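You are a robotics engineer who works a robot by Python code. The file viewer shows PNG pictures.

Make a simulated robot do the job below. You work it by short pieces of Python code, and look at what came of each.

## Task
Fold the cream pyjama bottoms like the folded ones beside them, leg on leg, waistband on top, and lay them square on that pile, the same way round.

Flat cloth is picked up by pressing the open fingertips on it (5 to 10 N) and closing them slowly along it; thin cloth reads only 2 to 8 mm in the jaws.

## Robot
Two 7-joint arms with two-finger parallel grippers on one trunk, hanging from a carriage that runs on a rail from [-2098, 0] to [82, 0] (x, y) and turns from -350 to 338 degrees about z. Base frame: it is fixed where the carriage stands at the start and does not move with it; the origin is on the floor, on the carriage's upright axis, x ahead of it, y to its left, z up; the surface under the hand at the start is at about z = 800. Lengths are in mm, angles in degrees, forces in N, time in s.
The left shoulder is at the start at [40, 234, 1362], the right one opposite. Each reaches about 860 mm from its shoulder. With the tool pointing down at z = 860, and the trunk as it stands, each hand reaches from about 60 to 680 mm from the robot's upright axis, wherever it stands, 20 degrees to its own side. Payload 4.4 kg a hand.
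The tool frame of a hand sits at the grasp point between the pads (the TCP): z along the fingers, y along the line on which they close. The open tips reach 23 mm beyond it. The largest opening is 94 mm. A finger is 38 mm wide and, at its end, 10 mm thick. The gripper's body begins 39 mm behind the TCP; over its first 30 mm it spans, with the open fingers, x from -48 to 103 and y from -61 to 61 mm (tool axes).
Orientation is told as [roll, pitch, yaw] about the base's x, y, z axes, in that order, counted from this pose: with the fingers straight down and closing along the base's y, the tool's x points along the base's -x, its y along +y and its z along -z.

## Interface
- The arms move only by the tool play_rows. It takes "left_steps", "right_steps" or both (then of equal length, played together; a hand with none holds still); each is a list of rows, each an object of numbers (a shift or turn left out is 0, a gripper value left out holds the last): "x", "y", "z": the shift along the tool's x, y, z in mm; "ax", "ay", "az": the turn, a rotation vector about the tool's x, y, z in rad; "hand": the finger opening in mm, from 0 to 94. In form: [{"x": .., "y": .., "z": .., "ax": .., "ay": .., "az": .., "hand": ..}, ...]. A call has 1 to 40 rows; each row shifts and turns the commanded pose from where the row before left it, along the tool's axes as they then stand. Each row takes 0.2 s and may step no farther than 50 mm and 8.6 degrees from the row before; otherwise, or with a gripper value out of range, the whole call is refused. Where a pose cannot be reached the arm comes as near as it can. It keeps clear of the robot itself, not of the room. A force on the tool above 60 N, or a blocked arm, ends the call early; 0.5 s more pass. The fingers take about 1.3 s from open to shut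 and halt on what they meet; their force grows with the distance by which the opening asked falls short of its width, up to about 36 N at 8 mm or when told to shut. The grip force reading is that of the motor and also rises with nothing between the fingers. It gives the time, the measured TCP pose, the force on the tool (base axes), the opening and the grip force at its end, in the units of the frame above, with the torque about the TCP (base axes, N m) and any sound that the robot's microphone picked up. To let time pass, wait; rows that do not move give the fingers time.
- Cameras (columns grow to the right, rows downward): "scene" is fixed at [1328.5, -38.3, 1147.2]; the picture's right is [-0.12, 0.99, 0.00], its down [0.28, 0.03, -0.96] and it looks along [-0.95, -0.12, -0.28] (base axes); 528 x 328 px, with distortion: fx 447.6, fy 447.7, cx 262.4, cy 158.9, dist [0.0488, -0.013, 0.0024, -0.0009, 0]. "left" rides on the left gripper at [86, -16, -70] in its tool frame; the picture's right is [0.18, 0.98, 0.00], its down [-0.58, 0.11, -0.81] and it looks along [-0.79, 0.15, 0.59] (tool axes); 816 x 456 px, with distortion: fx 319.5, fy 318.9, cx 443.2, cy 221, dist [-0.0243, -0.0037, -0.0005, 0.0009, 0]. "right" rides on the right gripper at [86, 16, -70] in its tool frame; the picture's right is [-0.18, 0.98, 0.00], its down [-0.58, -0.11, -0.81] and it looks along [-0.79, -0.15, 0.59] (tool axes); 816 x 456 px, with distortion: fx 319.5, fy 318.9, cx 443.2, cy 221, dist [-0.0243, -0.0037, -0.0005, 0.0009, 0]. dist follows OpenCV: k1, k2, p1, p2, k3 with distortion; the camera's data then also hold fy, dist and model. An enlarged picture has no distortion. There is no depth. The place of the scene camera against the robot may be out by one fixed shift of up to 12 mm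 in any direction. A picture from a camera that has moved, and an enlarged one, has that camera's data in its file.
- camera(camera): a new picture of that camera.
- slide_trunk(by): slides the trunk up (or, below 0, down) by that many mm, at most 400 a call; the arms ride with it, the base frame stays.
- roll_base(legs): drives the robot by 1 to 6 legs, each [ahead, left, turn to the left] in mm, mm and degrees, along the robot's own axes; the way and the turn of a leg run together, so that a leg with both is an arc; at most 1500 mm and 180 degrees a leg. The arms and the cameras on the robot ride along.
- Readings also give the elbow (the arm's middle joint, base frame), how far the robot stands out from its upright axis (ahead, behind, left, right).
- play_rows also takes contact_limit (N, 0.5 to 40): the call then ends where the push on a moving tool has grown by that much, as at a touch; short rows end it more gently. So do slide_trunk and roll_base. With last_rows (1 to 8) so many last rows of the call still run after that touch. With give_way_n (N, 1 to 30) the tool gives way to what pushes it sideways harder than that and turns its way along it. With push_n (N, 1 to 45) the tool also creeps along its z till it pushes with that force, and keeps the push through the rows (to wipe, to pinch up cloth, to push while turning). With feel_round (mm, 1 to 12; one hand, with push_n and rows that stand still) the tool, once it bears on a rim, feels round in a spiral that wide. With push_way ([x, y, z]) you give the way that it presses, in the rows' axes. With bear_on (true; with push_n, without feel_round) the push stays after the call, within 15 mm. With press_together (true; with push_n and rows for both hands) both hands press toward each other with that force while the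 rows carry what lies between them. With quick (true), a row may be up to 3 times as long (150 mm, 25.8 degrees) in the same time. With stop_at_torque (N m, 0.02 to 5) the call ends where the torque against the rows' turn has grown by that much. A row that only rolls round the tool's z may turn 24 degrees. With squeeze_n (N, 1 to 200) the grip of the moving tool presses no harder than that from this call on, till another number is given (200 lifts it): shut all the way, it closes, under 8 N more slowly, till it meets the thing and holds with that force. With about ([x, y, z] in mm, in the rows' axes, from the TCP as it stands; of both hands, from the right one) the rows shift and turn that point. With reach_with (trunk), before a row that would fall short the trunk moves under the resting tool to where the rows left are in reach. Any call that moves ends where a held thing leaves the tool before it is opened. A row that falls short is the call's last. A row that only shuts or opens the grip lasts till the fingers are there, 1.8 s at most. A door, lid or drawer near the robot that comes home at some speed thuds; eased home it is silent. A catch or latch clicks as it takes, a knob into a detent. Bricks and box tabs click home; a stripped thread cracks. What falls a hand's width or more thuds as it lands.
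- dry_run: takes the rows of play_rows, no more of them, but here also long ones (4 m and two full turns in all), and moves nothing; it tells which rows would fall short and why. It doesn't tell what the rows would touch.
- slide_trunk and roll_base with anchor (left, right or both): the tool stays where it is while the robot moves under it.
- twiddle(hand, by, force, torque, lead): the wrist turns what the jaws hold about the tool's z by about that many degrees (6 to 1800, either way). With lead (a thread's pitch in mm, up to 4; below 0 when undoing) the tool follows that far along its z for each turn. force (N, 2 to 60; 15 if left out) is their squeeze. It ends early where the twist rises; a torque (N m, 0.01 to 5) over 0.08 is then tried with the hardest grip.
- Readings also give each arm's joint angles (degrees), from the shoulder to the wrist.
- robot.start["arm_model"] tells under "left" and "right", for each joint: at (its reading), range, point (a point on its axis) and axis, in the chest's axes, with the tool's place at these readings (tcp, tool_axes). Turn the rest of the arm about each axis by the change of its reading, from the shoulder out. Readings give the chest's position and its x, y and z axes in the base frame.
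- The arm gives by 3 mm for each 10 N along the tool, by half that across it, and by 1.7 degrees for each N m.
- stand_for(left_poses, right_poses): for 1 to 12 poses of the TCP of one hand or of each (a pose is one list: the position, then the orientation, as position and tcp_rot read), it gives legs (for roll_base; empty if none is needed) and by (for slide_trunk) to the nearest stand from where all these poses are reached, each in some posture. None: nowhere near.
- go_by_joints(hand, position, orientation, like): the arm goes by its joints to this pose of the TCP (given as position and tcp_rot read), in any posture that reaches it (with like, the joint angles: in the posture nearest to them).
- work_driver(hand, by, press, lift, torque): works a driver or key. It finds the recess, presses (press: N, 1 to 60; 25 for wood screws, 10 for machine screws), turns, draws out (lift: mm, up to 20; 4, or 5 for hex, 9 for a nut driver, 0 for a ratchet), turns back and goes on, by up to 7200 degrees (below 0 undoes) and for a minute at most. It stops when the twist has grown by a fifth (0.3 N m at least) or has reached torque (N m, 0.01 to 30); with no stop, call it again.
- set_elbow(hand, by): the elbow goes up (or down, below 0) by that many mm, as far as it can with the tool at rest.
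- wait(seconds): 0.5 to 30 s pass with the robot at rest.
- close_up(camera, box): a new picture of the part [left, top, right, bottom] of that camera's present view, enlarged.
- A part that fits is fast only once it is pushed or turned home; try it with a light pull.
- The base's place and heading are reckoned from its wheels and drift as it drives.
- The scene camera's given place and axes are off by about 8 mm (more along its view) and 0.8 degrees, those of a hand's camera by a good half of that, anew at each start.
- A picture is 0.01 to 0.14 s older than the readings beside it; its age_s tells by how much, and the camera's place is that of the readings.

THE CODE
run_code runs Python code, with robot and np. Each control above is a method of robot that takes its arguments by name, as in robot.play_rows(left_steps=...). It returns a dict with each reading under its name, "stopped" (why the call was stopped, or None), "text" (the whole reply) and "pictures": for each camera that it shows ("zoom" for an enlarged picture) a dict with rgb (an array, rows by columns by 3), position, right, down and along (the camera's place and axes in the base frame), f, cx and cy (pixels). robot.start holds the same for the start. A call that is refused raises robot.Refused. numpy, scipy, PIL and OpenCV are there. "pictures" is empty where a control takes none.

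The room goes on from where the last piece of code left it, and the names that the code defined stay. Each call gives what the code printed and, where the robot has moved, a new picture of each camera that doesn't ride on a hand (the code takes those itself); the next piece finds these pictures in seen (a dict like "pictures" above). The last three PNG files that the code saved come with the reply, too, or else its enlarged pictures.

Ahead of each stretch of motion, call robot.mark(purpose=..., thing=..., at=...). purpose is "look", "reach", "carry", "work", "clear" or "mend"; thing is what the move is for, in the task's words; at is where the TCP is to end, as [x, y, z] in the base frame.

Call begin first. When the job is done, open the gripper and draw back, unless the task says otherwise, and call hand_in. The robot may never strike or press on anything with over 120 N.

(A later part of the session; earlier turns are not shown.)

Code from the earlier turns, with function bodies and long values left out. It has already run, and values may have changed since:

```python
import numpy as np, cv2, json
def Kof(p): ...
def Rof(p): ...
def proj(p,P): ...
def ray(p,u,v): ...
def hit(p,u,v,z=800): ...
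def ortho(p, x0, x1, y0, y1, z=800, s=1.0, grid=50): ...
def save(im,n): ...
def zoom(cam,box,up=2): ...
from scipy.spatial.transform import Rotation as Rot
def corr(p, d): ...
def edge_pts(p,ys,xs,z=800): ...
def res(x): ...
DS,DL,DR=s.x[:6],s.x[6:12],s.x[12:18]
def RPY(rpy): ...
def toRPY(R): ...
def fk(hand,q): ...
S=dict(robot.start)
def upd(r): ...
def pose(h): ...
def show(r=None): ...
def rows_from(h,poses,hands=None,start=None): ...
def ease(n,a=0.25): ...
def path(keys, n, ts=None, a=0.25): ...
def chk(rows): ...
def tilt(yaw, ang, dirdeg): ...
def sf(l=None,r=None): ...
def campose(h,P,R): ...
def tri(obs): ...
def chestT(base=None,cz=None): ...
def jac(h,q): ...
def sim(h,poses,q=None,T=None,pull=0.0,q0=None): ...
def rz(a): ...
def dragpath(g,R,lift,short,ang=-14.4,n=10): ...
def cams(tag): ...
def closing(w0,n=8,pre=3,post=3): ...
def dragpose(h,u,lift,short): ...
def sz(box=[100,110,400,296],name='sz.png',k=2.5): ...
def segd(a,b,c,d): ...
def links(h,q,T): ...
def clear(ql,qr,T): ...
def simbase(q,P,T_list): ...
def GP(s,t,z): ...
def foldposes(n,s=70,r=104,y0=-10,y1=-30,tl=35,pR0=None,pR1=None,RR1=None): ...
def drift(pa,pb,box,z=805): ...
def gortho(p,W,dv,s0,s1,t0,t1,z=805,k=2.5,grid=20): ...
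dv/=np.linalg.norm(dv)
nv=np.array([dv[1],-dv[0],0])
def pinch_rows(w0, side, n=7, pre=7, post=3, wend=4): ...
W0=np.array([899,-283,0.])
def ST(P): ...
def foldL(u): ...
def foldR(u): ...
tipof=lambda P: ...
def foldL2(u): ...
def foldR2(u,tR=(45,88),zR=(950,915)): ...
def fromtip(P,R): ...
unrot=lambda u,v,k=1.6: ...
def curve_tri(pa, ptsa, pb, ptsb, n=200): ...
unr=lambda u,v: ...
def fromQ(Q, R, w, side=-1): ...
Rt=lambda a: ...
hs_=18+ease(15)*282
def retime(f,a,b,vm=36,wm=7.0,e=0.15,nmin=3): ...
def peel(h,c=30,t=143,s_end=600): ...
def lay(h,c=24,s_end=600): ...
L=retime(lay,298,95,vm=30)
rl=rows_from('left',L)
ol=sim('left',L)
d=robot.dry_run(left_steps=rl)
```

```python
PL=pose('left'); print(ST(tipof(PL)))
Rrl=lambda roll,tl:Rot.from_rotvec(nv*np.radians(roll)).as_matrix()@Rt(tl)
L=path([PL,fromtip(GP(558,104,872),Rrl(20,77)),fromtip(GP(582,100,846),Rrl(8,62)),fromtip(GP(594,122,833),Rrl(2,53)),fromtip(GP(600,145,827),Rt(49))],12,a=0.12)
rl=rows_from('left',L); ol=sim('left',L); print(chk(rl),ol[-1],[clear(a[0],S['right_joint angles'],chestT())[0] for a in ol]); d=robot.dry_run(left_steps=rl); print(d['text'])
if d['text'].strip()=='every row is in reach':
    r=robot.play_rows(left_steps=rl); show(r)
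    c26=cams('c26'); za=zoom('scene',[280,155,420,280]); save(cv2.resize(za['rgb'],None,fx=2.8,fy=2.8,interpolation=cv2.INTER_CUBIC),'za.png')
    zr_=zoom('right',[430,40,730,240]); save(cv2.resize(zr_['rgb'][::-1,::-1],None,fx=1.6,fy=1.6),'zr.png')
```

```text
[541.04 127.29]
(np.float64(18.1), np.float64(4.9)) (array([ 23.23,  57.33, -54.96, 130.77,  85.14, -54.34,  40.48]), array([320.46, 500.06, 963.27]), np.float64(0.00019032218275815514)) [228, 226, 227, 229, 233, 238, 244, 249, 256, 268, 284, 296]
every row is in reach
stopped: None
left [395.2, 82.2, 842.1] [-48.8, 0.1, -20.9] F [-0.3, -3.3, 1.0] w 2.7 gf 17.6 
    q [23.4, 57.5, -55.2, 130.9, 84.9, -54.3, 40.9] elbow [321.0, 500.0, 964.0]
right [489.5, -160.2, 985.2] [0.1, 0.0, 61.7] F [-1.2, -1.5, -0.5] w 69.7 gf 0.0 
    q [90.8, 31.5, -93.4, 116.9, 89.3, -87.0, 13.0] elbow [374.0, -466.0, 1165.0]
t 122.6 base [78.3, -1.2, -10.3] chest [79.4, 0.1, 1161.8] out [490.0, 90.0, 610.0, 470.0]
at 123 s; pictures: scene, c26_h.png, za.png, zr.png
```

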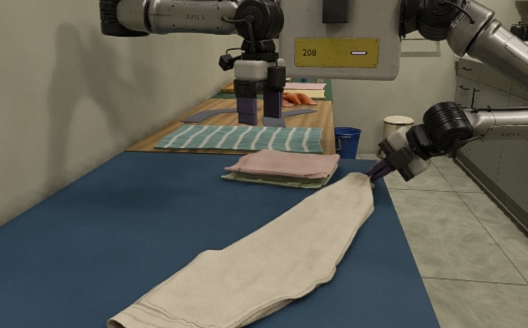

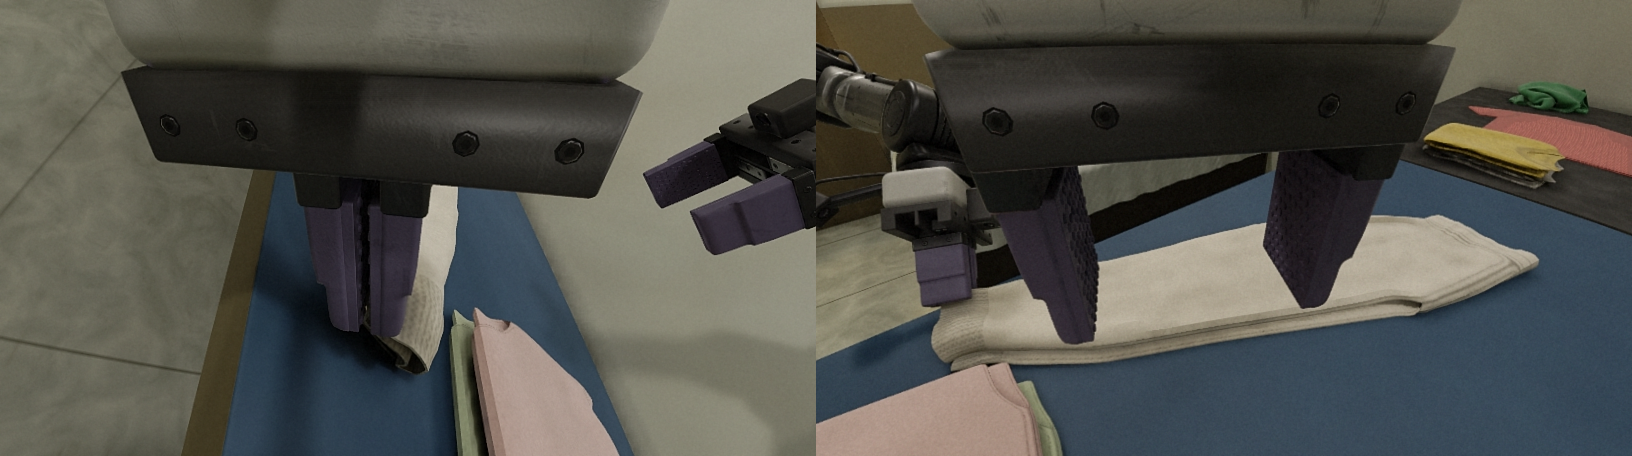

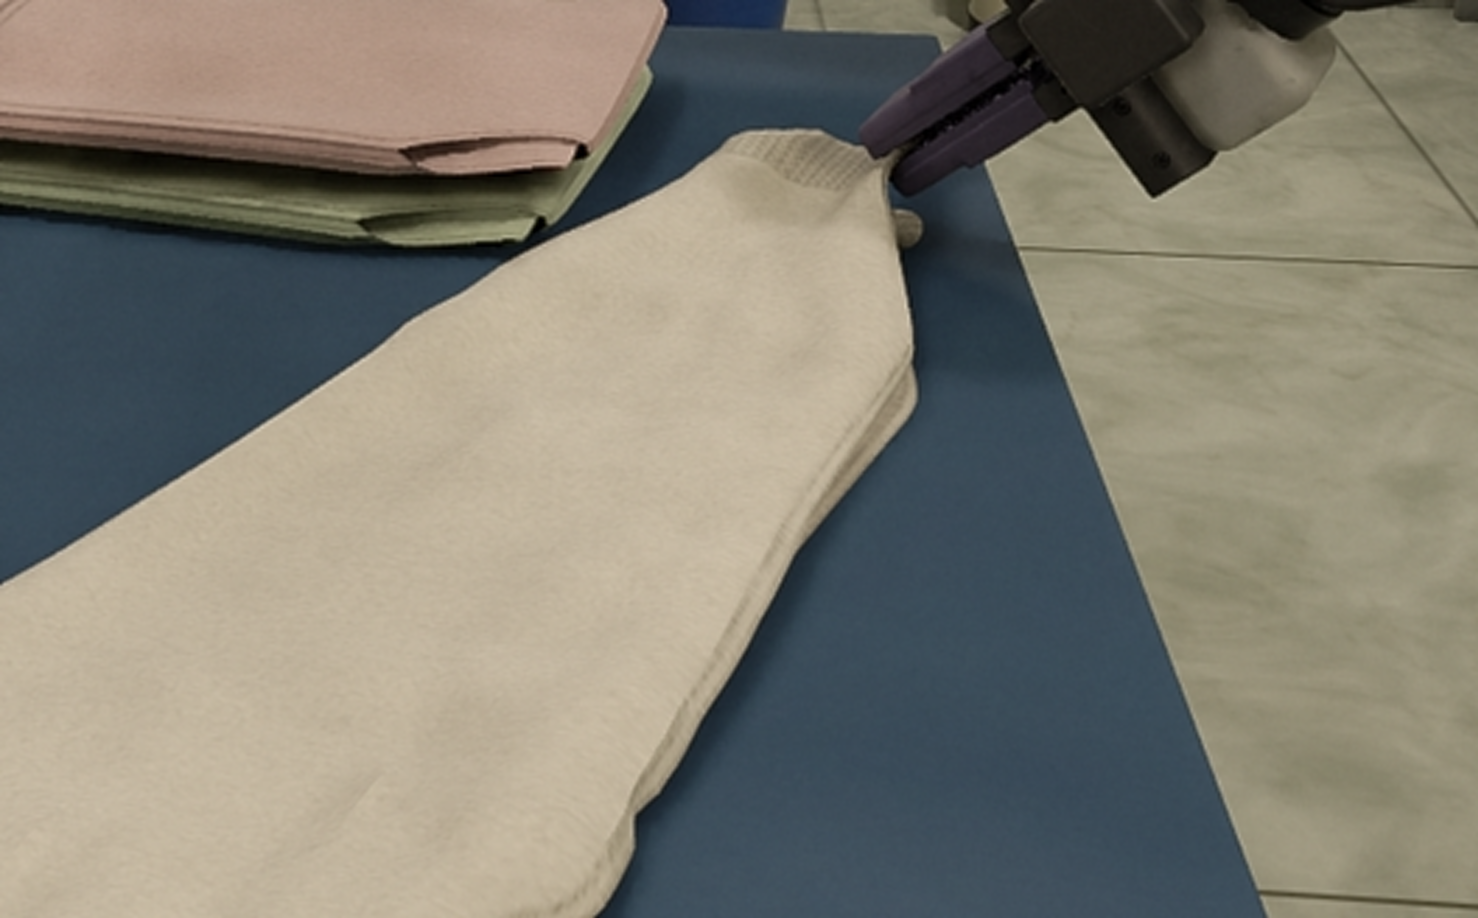

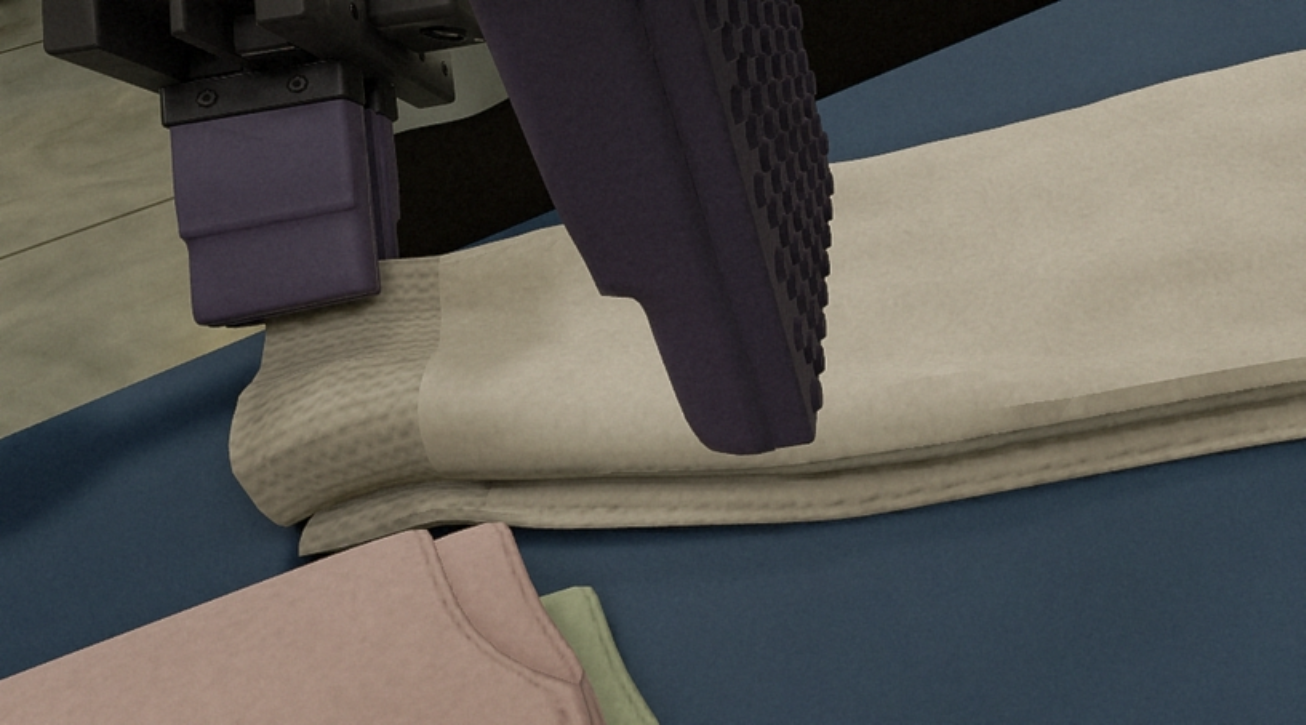

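```python
PL=pose('left'); Rh=tilt(-111,3,159)
back=(PL[0]+nv*26+[0,0,10],PL[1])
L=[PL,(PL[0]+[0,0,1.5],PL[1]),(PL[0]+nv*3+[0,0,4],PL[1]),(PL[0]+nv*12+[0,0,7],PL[1])]
L+=path([L[-1],fromtip(GP(597,170,868),tilt(-50,35,-111)),fromtip(GP(590,112,868),Rh)],17,a=0.1)
rl=rows_from('left',L,[14,18,18,18]+list(np.linspace(22,48,6))+[48]*11); ol=sim('left',L); print(chk(rl),ol[-1],[clear(a[0],S['right_joint angles'],chestT())[0] for a in ol],max(a[0][3] for a in ol)); d=robot.dry_run(left_steps=rl); print(d['text'])
if d['text'].strip()=='every row is in reach' and chk(rl)[1]<8.6:
    robot.mark(purpose='reach',thing='both cuffs of the cream pyjama bottoms',at=GP(590,112,828).tolist())
    r=robot.play_rows(left_steps=rl); show(r)
    c27=cams('c27')
    save(np.vstack([gortho(c27['left'],W0,dv,380,660,20,220,z=812,k=4),gortho(c27['right'],W0,dv,380,660,20,220,z=812,k=4)]),'g12.png')
```

```text
(np.float64(10.8), np.float64(6.4)) (array([  55.32,   31.35,  -77.25,  135.89,   67.53, -106.02,   -1.97]), array([468.28, 337.36, 976.5 ]), np.float64(9.80897446333502e-06)) [297, 296, 297, 302, 301, 298, 295, 293, 291, 291, 289, 287, 283, 277, 270, 261, 250, 239, 228, 215, 210] 137.7149406240096
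every row is in reach
stopped: None
left [389.0, 30.2, 891.3] [-3.1, -0.1, -111.1] F [1.4, 0.9, 1.4] w 47.5 gf 0.1 
    q [61.9, 32.3, -83.8, 135.8, 69.9, -100.1, 0.2] elbow [484.0, 339.0, 1007.0]
right [489.5, -160.5, 985.2] [0.1, 0.1, 61.7] F [-1.4, -2.0, -1.2] w 69.7 gf 0.1 
    q [90.9, 31.5, -93.4, 116.9, 89.4, -87.1, 13.1] elbow [374.0, -466.0, 1164.0]
t 127.4 base [78.3, -1.1, -10.3] chest [79.4, -0.2, 1161.1] out [490.0, 90.0, 480.0, 470.0]
at 127 s; pictures: scene, c27_h.png, g12.png
```

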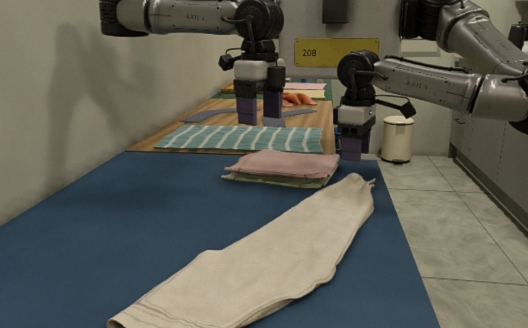

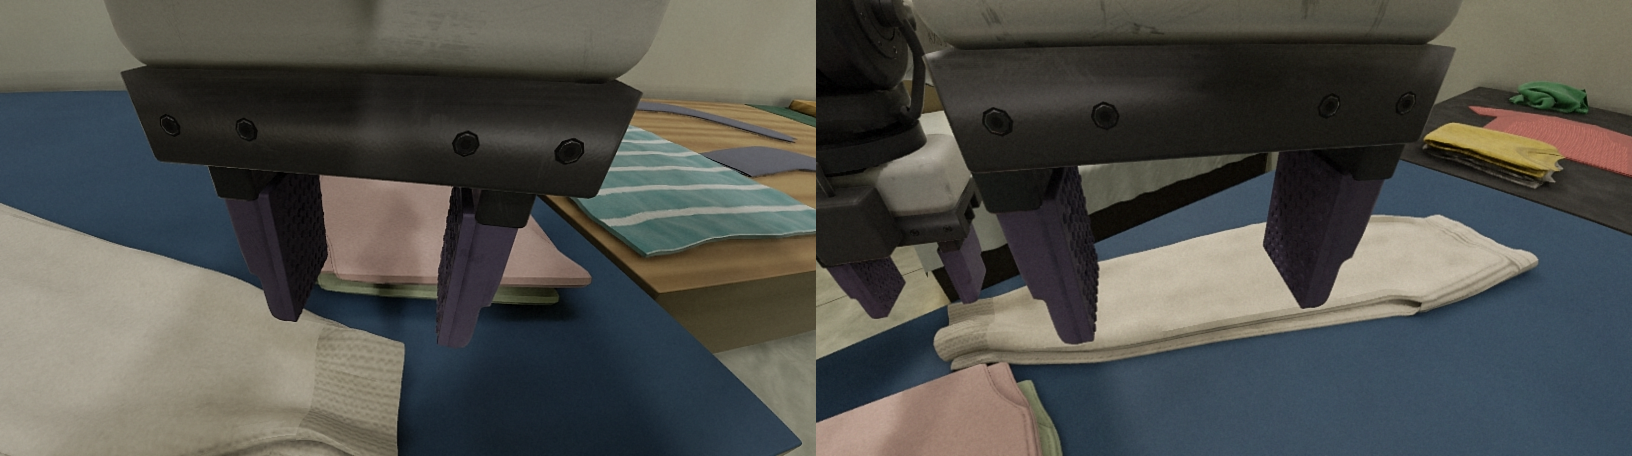

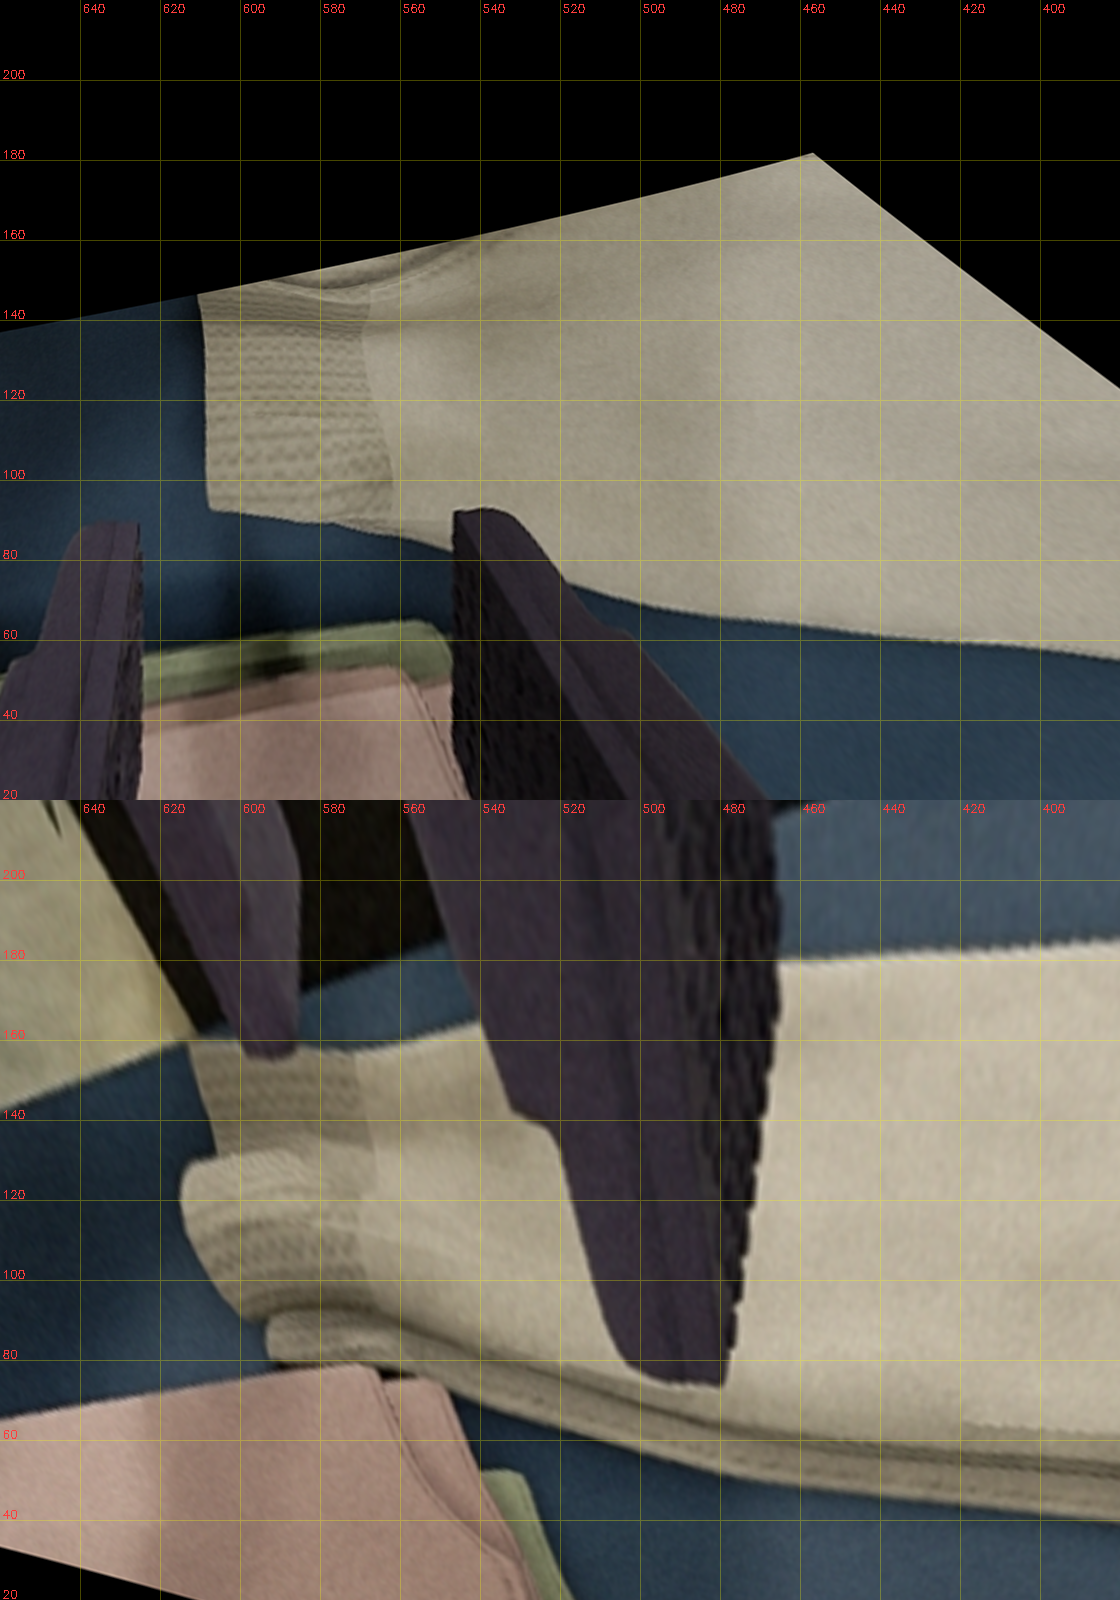

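```python
C=cams('a0'); z=sz()
```

```text
at 127 s; pictures: a0_h.png, sz.png
```

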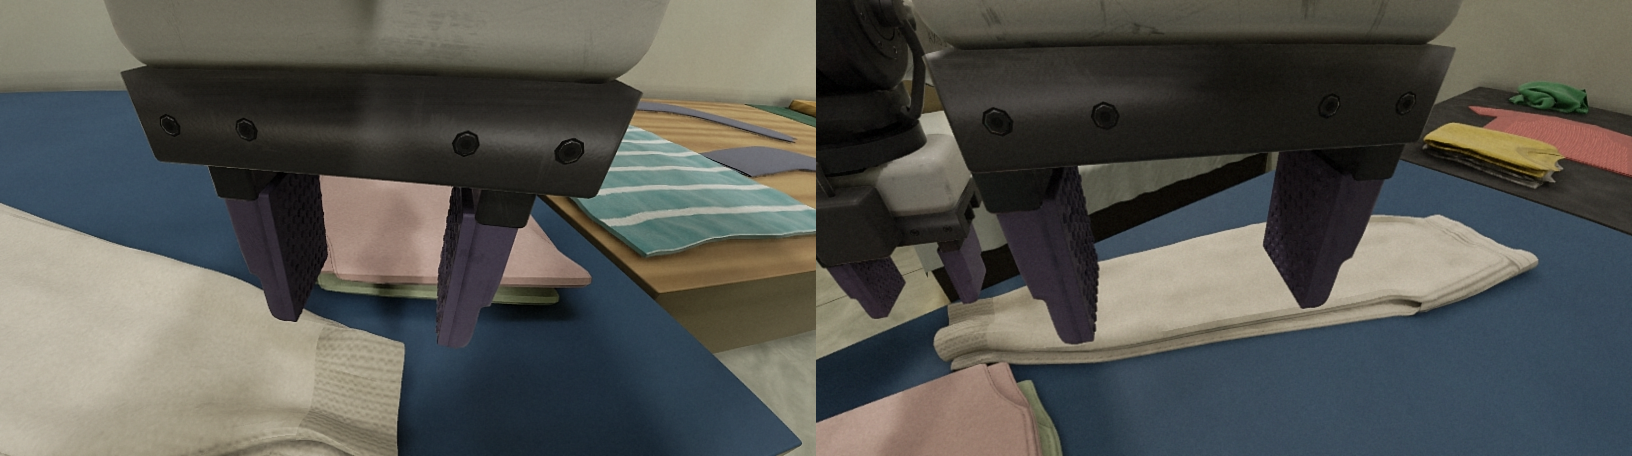

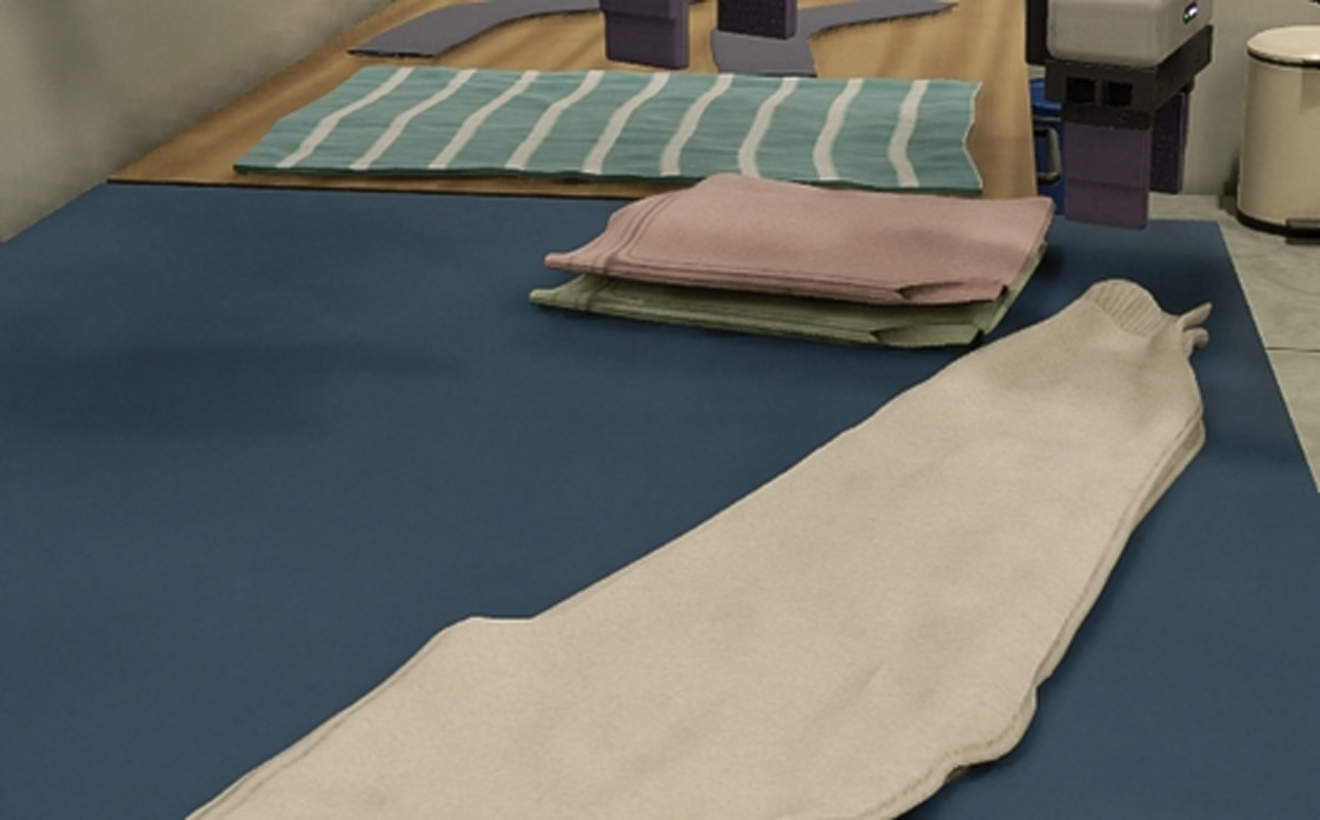

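```python
im=gortho(C['left'],W0,dv,480,680,20,220,z=810,k=4)
zr=corr(zoom('right',[600,60,780,170]),DR)
im2=cv2.resize(zr['rgb'][::-1,::-1],(1200,int(1200*zr['rgb'].shape[0]/zr['rgb'].shape[1])),interpolation=cv2.INTER_CUBIC)
save(im,'g1.png'); save(im2,'g2.png')
z=sz([300,140,400,202],'sz.png',2.5)
print(ST(tipof(pose('left'))))
```

```text
[589.21 111.74]
at 127 s; pictures: g1.png, g2.png, sz.png
```

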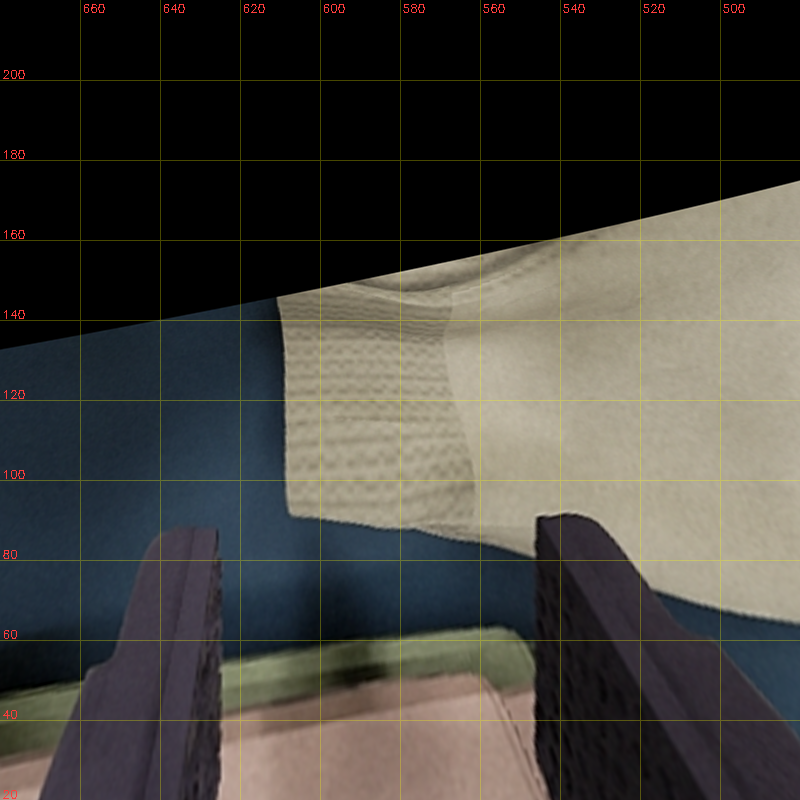

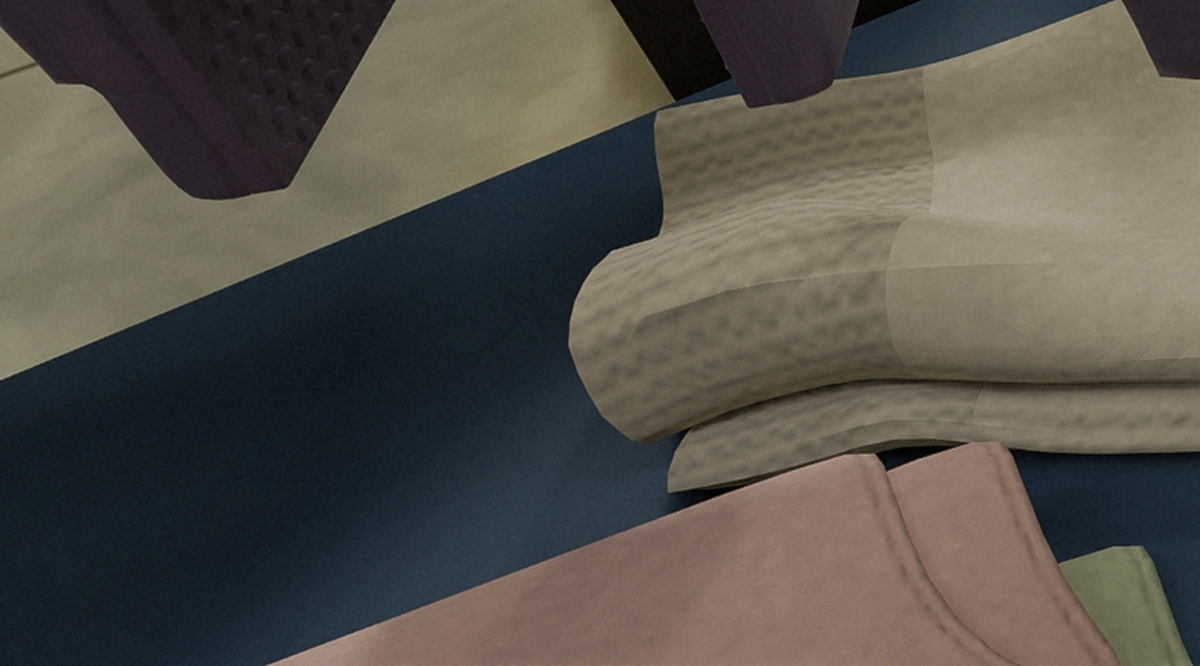

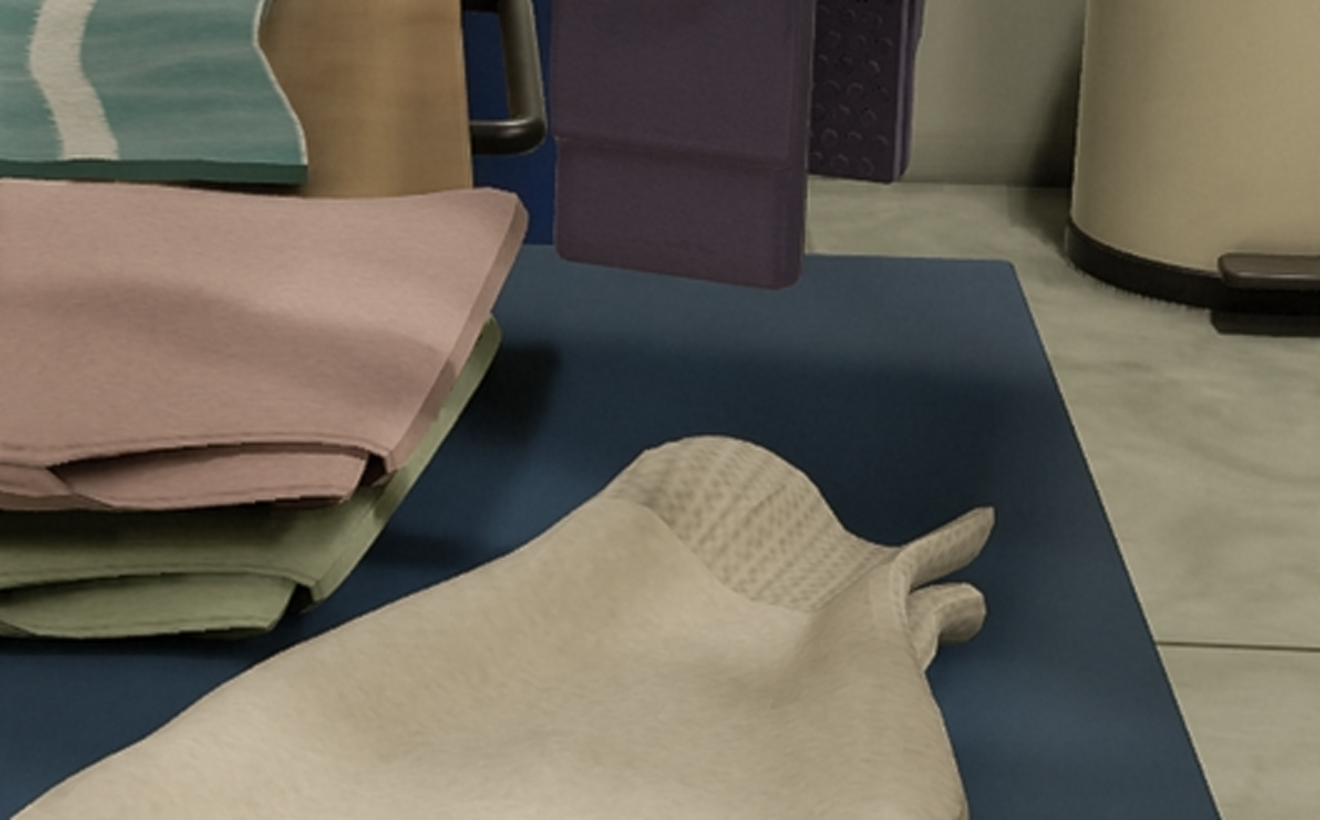

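```python
Rc=lambda a: tilt(-111,a,159)     # a>0: tips trail towards the cuff end
Q0=GP(565,116,812)                # inner finger's inner edge
Ppre=fromQ(Q0,Rc(-5),47.5,side=+1)
print(Ppre[0], ST(tipof(Ppre)), Ppre[1][:,1])
def cuffarc(u):
    # u 0..1
    th=np.pi*u; r=132.5
    s=435+r*np.cos(th); z=804+r*0.9*np.sin(th)+20*u
    return fromtip(GP(s,116-3*u,z),Rc(-5+23*min(1,u*1.15)))
PS=[cuffarc(u) for u in np.linspace(0,1,17)]
ql=sim('left',[Ppre]+PS)
PR0=pose('right'); PR1=(np.array([450,-262,985.]),RPY([0,0,58]))
RS=path([PR0,PR1],8)+[PR1]*10
qr=sim('right',RS)
for i,(a,b) in enumerate(zip(ql,qr)):
    print(i,np.round(a[0]),np.round(a[1]),round(a[2],1),'|',np.round(b[1]),round(b[2],1),clear(a[0],b[0],chestT()))
```

```text
[388.01  35.19 832.84] [588.66 116.09] [ 0.93 -0.36  0.09]
0 [ 56.  34. -91. 135.  51. -95.  -1.] [464. 355. 980.] 0.0 | [ 370. -471. 1164.] 0.0 (234, 324)
1 [ 57.  34. -90. 132.  52. -94.  -4.] [467. 352. 983.] 0.0 | [ 360. -483. 1165.] 0.0 (229, 344)
2 [ 59.  33. -88. 133.  58. -96.  -4.] [475. 348. 994.] 0.0 | [ 348. -496. 1165.] 0.0 (236, 341)
3 [ 62.  33. -85. 132.  64. -97.  -4.] [ 483.  343. 1007.] 0.0 | [ 336. -509. 1165.] 0.0 (242, 346)
4 [ 64.  32. -83. 131.  69. -99.  -5.] [ 491.  337. 1020.] 0.0 | [ 323. -521. 1165.] 0.0 (247, 357)
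5 [  67.   31.  -80.  128.   74. -100.   -7.] [ 498.  331. 1033.] 0.0 | [ 309. -533. 1165.] 0.0 (253, 374)
6 [  69.   30.  -79.  124.   78. -101.  -10.] [ 505.  323. 1044.] 0.0 | [ 296. -542. 1165.] 0.0 (258, 396)
7 [  71.   29.  -77.  118.   81. -102.  -13.] [ 510.  314. 1054.] 0.0 | [ 290. -546. 1165.] 0.0 (258, 421)
8 [  72.   27.  -77.  113.   83. -102.  -17.] [ 515.  303. 1061.] 0.0 | [ 290. -546. 1165.] 0.0 (255, 448)
9 [  73.   25.  -76.  106.   85. -103.  -21.] [ 519.  290. 1067.] 0.0 | [ 290. -546. 1165.] 0.0 (254, 454)
10 [  74.   23.  -76.   99.   85. -104.  -25.] [ 523.  275. 1070.] 0.0 | [ 290. -546. 1165.] 0.0 (255, 454)
11 [  75.   21.  -77.   92.   86. -104.  -30.] [ 525.  259. 1071.] 0.0 | [ 290. -546. 1165.] 0.0 (259, 454)
12 [  75.   18.  -77.   84.   86. -104.  -34.] [ 526.  242. 1071.] 0.0 | [ 290. -546. 1165.] 0.0 (266, 454)
13 [  75.   15.  -78.   77.   85. -103.  -39.] [ 526.  224. 1069.] 0.0 | [ 290. -546. 1165.] 0.0 (274, 454)
14 [  74.   12.  -79.   69.   85. -103.  -44.] [ 525.  205. 1065.] 0.0 | [ 290. -546. 1165.] 0.0 (283, 454)
15 [  74.    9.  -80.   62.   84. -102.  -48.] [ 522.  187. 1060.] 0.0 | [ 290. -546. 1165.] 0.0 (292, 454)
16 [  72.    8.  -81.   58.   83. -100.  -51.] [ 519.  176. 1053.] 0.0 | [ 290. -546. 1165.] 0.0 (299, 454)
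17 [ 71.   6. -82.  55.  82. -98. -53.] [ 515.  168. 1044.] 0.0 | [ 290. -546. 1165.] 0.0 (304, 454)
at 127 s; pictures: none, as the robot has not moved
```

```python
for tgt,yaw in [((489.5,-160.5,985),62),((430,-170,985),55),((400,-170,985),50),((380,-160,985),45),((520,-215,985),65),((560,-240,985),70),((450,-190,985),58)]:
    PR1=(np.array(tgt,float),RPY([0,0,yaw]))
    RS=path([PR0,PR1],6)+[PR1]*12
    qr=sim('right',RS)
    cl=[clear(a[0],b[0],chestT()) for a,b in zip(ql,qr)]
    print(tgt,'elbow',np.round(qr[-1][1]),'q',np.round(qr[-1][0]),'clear',min(c[0] for c in cl),min(c[1] for c in cl))
    q={'left':ql[-1][0],'right':qr[-1][0]}
    out=[]
    for hd in np.linspace(-10,-70,13)[1:]:
        T=chestT((79,hd),1161)
        o={h:sim(h,[P],q=q[h],T=T)[-1] for h,P in (('left',fromtip(GP(230,100,900),Rc(5))),('right',PR1))}
        q={h:o[h][0] for h in o}; out.append((round(hd),round(o['right'][1][1]),round(o['right'][2]),round(o['left'][2]),clear(q['left'],q['right'],T)))
    print('   ',out[1::2],np.round(q['right']),np.round(q['left']))
```

```text
(489.5, -160.5, 985) elbow [ 374. -466. 1164.] q [ 91.  31. -93. 117.  89. -87.  13.] clear 145 324
    [(-20, -452, 0, 0, (233, 439)), (-30, -432, 0, 0, (241, 431)), (-40, -407, 0, 0, (241, 416)), (-50, -378, 0, 0, (242, 393)), (-60, -352, 15, 0, (246, 369)), (-70, -370, 112, 0, (309, 374))] [ 89. -23. -91.  71.  89. -89. -28.] [ 58.  99. -76. 110.  93. -75. -31.]
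(430, -170, 985) elbow [ 356. -488. 1164.] q [ 91.  36. -94. 129.  89. -87.  27.] clear 176 324
    [(-20, -478, 0, 0, (289, 390)), (-30, -463, 0, 0, (300, 390)), (-40, -443, 0, 0, (302, 387)), (-50, -418, 0, 0, (302, 377)), (-60, -389, 0, 0, (280, 362)), (-70, -370, 25, 0, (264, 351))] [ 90. -23. -92.  85.  90. -88. -14.] [ 58.  99. -76. 110.  93. -75. -31.]
(400, -170, 985) elbow [ 352. -493. 1164.] q [ 91.  37. -94. 134.  88. -87.  37.] clear 187 324
    [(-20, -485, 0, 0, (314, 363)), (-30, -473, 0, 0, (328, 363)), (-40, -455, 0, 0, (331, 363)), (-50, -432, 0, 0, (308, 359)), (-60, -405, 0, 0, (271, 349)), (-70, -375, 0, 0, (230, 334))] [ 90. -22. -92.  93.  90. -88.  -6.] [ 58.  99. -76. 110.  93. -75. -31.]
(380, -160, 985) elbow [ 358. -486. 1163.] q [ 91.  35. -94. 138.  88. -87.  47.] clear 183 324
    [(-20, -481, 0, 0, (326, 341)), (-30, -471, 0, 0, (342, 341)), (-40, -455, 0, 0, (325, 341)), (-50, -434, 0, 0, (294, 340)), (-60, -410, 0, 0, (255, 333)), (-70, -382, 0, 0, (214, 322))] [ 90. -21. -92.  98.  90. -88.   3.] [ 58.  99. -76. 110.  93. -75. -31.]
(520, -215, 985) elbow [ 350. -494. 1164.] q [ 91.  37. -94. 112.  90. -87.  -1.] clear 185 324
    [(-20, -476, 0, 0, (231, 482)), (-30, -451, 0, 0, (231, 468)), (-40, -421, 0, 0, (231, 445)), (-50, -385, 0, 0, (231, 413)), (-60, -352, 17, 0, (241, 377)), (-70, -370, 130, 0, (338, 377))] [ 89. -23. -91.  58.  89. -89. -42.] [ 58.  99. -76. 110.  93. -75. -31.]
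(560, -240, 985) elbow [ 352. -492. 1164.] q [ 91.  37. -93. 103.  90. -87. -14.] clear 194 324
    [(-20, -470, 0, 0, (211, 510)), (-30, -441, 0, 0, (211, 485)), (-40, -404, 0, 0, (211, 450)), (-50, -360, 0, 0, (211, 401)), (-60, -352, 82, 0, (281, 377)), (-70, -370, 194, 0, (394, 377))] [ 89. -23. -91.  45.  89. -89. -56.] [ 58.  99. -76. 110.  93. -75. -31.]
(450, -190, 985) elbow [ 345. -499. 1165.] q [ 91.  38. -94. 126.  89. -87.  19.] clear 187 324
    [(-20, -487, 0, 0, (282, 417)), (-30, -469, 0, 0, (287, 416)), (-40, -446, 0, 0, (287, 409)), (-50, -419, 0, 0, (287, 395)), (-60, -387, 0, 0, (287, 375)), (-70, -370, 36, 0, (298, 364))] [ 90. -23. -92.  79.  90. -88. -23.] [ 58.  99. -76. 110.  93. -75. -31.]
at 127 s; pictures: none, as the robot has not moved
```

```python
robot.mark(purpose='reach',thing='both cuffs of the cream pyjama bottoms',at=[float(x) for x in Ppre[0]-[0,0,5]])
PP=path([pose('left'),Ppre],5)
rows=rows_from('left',PP); print(chk(rows))
r=robot.play_rows(left_steps=rows); show(r)
r=robot.play_rows(left_steps=pinch_rows(47.5,+1,n=7,pre=6),push_n=7); show(r)
print(ST(tipof(pose('left'))),tipof(pose('left')))
C=cams('a1'); z=sz([300,140,400,202],'sz.png',2)
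```

```text
(np.float64(14.3), np.float64(2.0))
stopped: None
left [387.3, 36.0, 832.8] [4.9, -0.2, -111.1] F [0.5, -0.3, 3.0] w 47.5 gf 0.1 
    q [56.3, 34.5, -90.9, 135.6, 51.3, -95.3, -1.3] elbow [463.0, 356.0, 980.0]
right [489.6, -160.3, 985.3] [0.1, 0.0, 61.7] F [-1.5, -1.6, -1.2] w 69.7 gf 0.0 
    q [90.9, 31.5, -93.4, 116.9, 89.4, -87.1, 13.0] elbow [374.0, -466.0, 1164.0]
t 128.8 base [78.3, -1.2, -10.3] chest [79.4, -0.0, 1161.1] out [490.0, 90.0, 480.0, 470.0]
stopped: None
left [408.1, 27.8, 827.6] [5.0, -0.2, -111.1] F [-1.9, 1.0, 5.7] w 6.9 gf 5.2 
    q [57.0, 34.0, -90.1, 131.7, 52.1, -93.6, -4.2] elbow [466.0, 353.0, 982.0]
right [489.5, -160.3, 985.2] [0.1, 0.0, 61.7] F [-1.3, -1.9, -1.3] w 69.7 gf 0.0 
    q [90.9, 31.5, -93.4, 116.9, 89.4, -87.1, 13.0] elbow [374.0, -466.0, 1164.0]
t 132.8 base [78.3, -1.2, -10.3] chest [79.4, -0.0, 1161.0] out [490.0, 90.0, 480.0, 470.0]
[567.25 116.22] [409.94  27.   804.69]
at 133 s; pictures: scene, a1_h.png, sz.png
```

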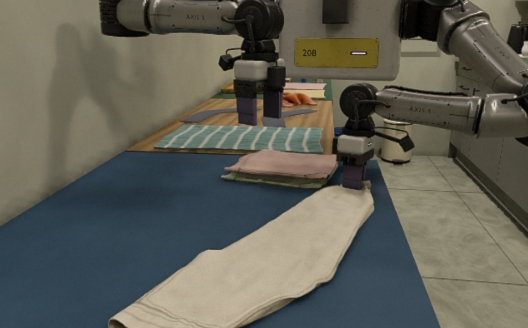

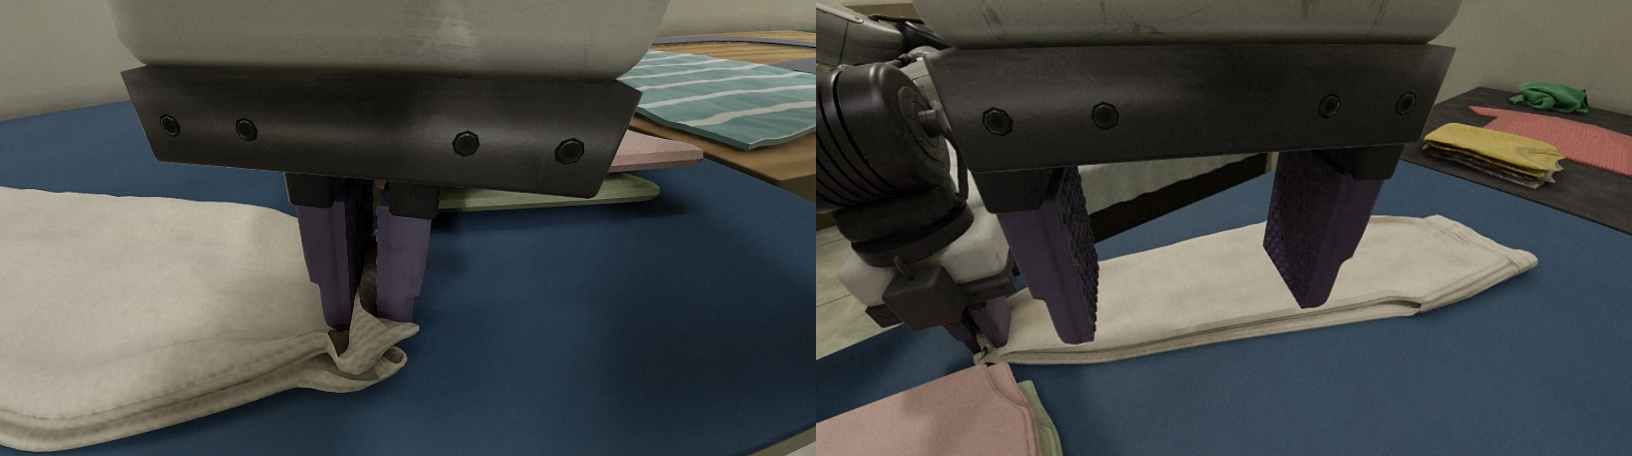

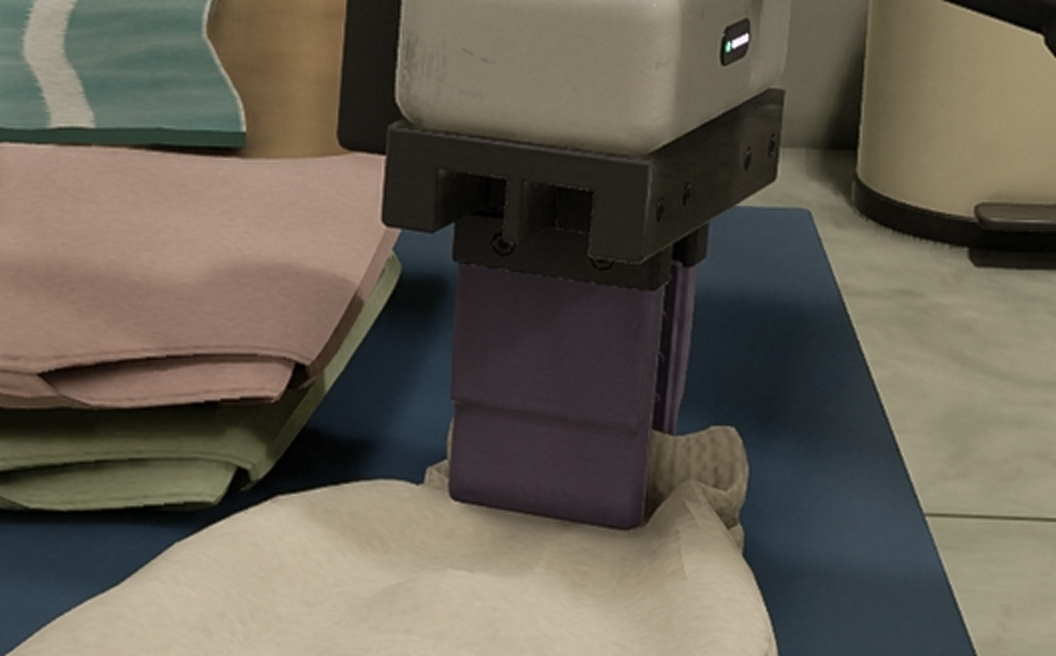

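```python
def cuffarc(u):
    th=np.pi*u; r=131
    s=436+r*np.cos(th); z=805+r*0.9*np.sin(th)+19*u
    return fromtip(GP(s,116-3*u,z),Rc(-5+23*min(1,u*1.15)))
robot.mark(purpose='work',thing='cream pyjama bottoms: fold the cuffs up over the legs',at=[float(x) for x in cuffarc(1)[0]])
LS=retime(cuffarc,0,0.42,vm=24,wm=5,e=0.25)
PR1=(np.array([400,-171,985.]),RPY([0,0,50]))
RS=path([pose('right'),PR1],len(LS)-2)+[PR1]*2
rl=rows_from('left',LS); rr=rows_from('right',RS); print(len(rl),chk(rl),chk(rr))
r=robot.play_rows(left_steps=rl,right_steps=rr); show(r)
C=cams('a2'); z=sz([220,90,420,220],'sz.png',2)
```

```text
9 (np.float64(23.2), np.float64(1.5)) (np.float64(15.7), np.float64(2.0))
stopped: None
left [504.5, -10.9, 949.4] [-5.9, 0.2, -111.1] F [0.2, 1.0, -1.0] w 3.9 gf 35.8 
    q [74.5, 28.0, -80.2, 114.4, 84.1, -99.5, -15.2] elbow [518.0, 307.0, 1073.0]
right [400.6, -171.3, 984.9] [-0.2, -0.1, 50.3] F [0.7, -1.1, 0.6] w 69.7 gf 0.1 
    q [91.3, 37.1, -94.1, 134.5, 88.1, -87.0, 36.6] elbow [350.0, -494.0, 1165.0]
t 135.1 base [78.3, -1.2, -10.3] chest [79.5, -0.0, 1160.4] out [480.0, 90.0, 450.0, 500.0]
at 135 s; pictures: scene, a2_h.png, sz.png
```

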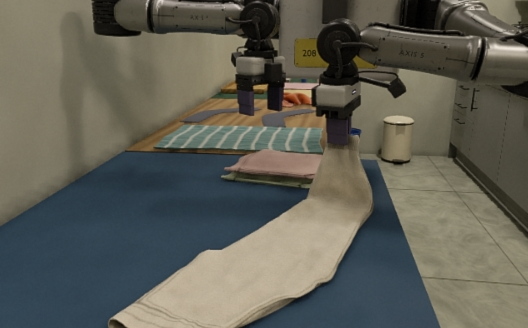

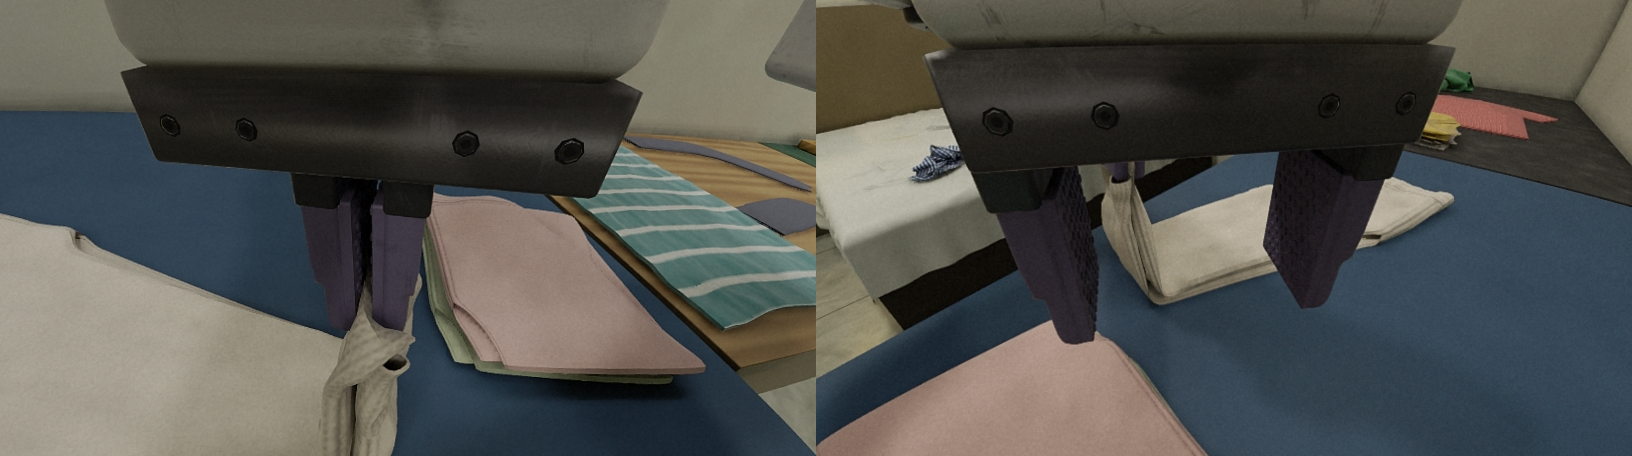

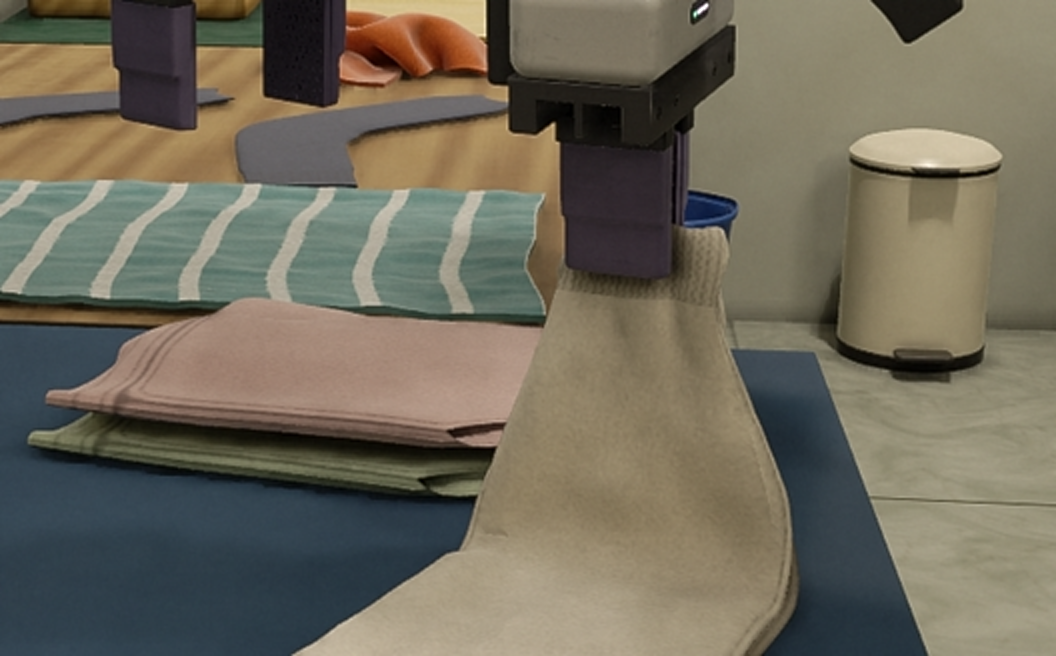

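```python
zr=corr(zoom('right',[400,130,580,310]),DR)
save(cv2.resize(zr['rgb'][::-1,::-1],None,fx=1.6,fy=1.6,interpolation=cv2.INTER_CUBIC),'g2.png'); print(zr['rgb'].shape)
zl=corr(zoom('left',[360,0,540,180]),DL)
save(cv2.resize(zl['rgb'][::-1,::-1],None,fx=1.6,fy=1.6,interpolation=cv2.INTER_CUBIC),'g1.png')
save(gortho(C['scene'],W0,dv,-40,520,-30,230,z=804,k=2),'g3.png')
p=C['right']; 
for u,v in [(816-(1162-816),456-300),(816-(1165-816),456-291)]:
    print(ST(hit(p,u,v,803)))
```

```text
(453, 816, 3)
[459.69  62.31]
[451.29  72.33]
at 135 s; pictures: g2.png, g1.png, g3.png
```

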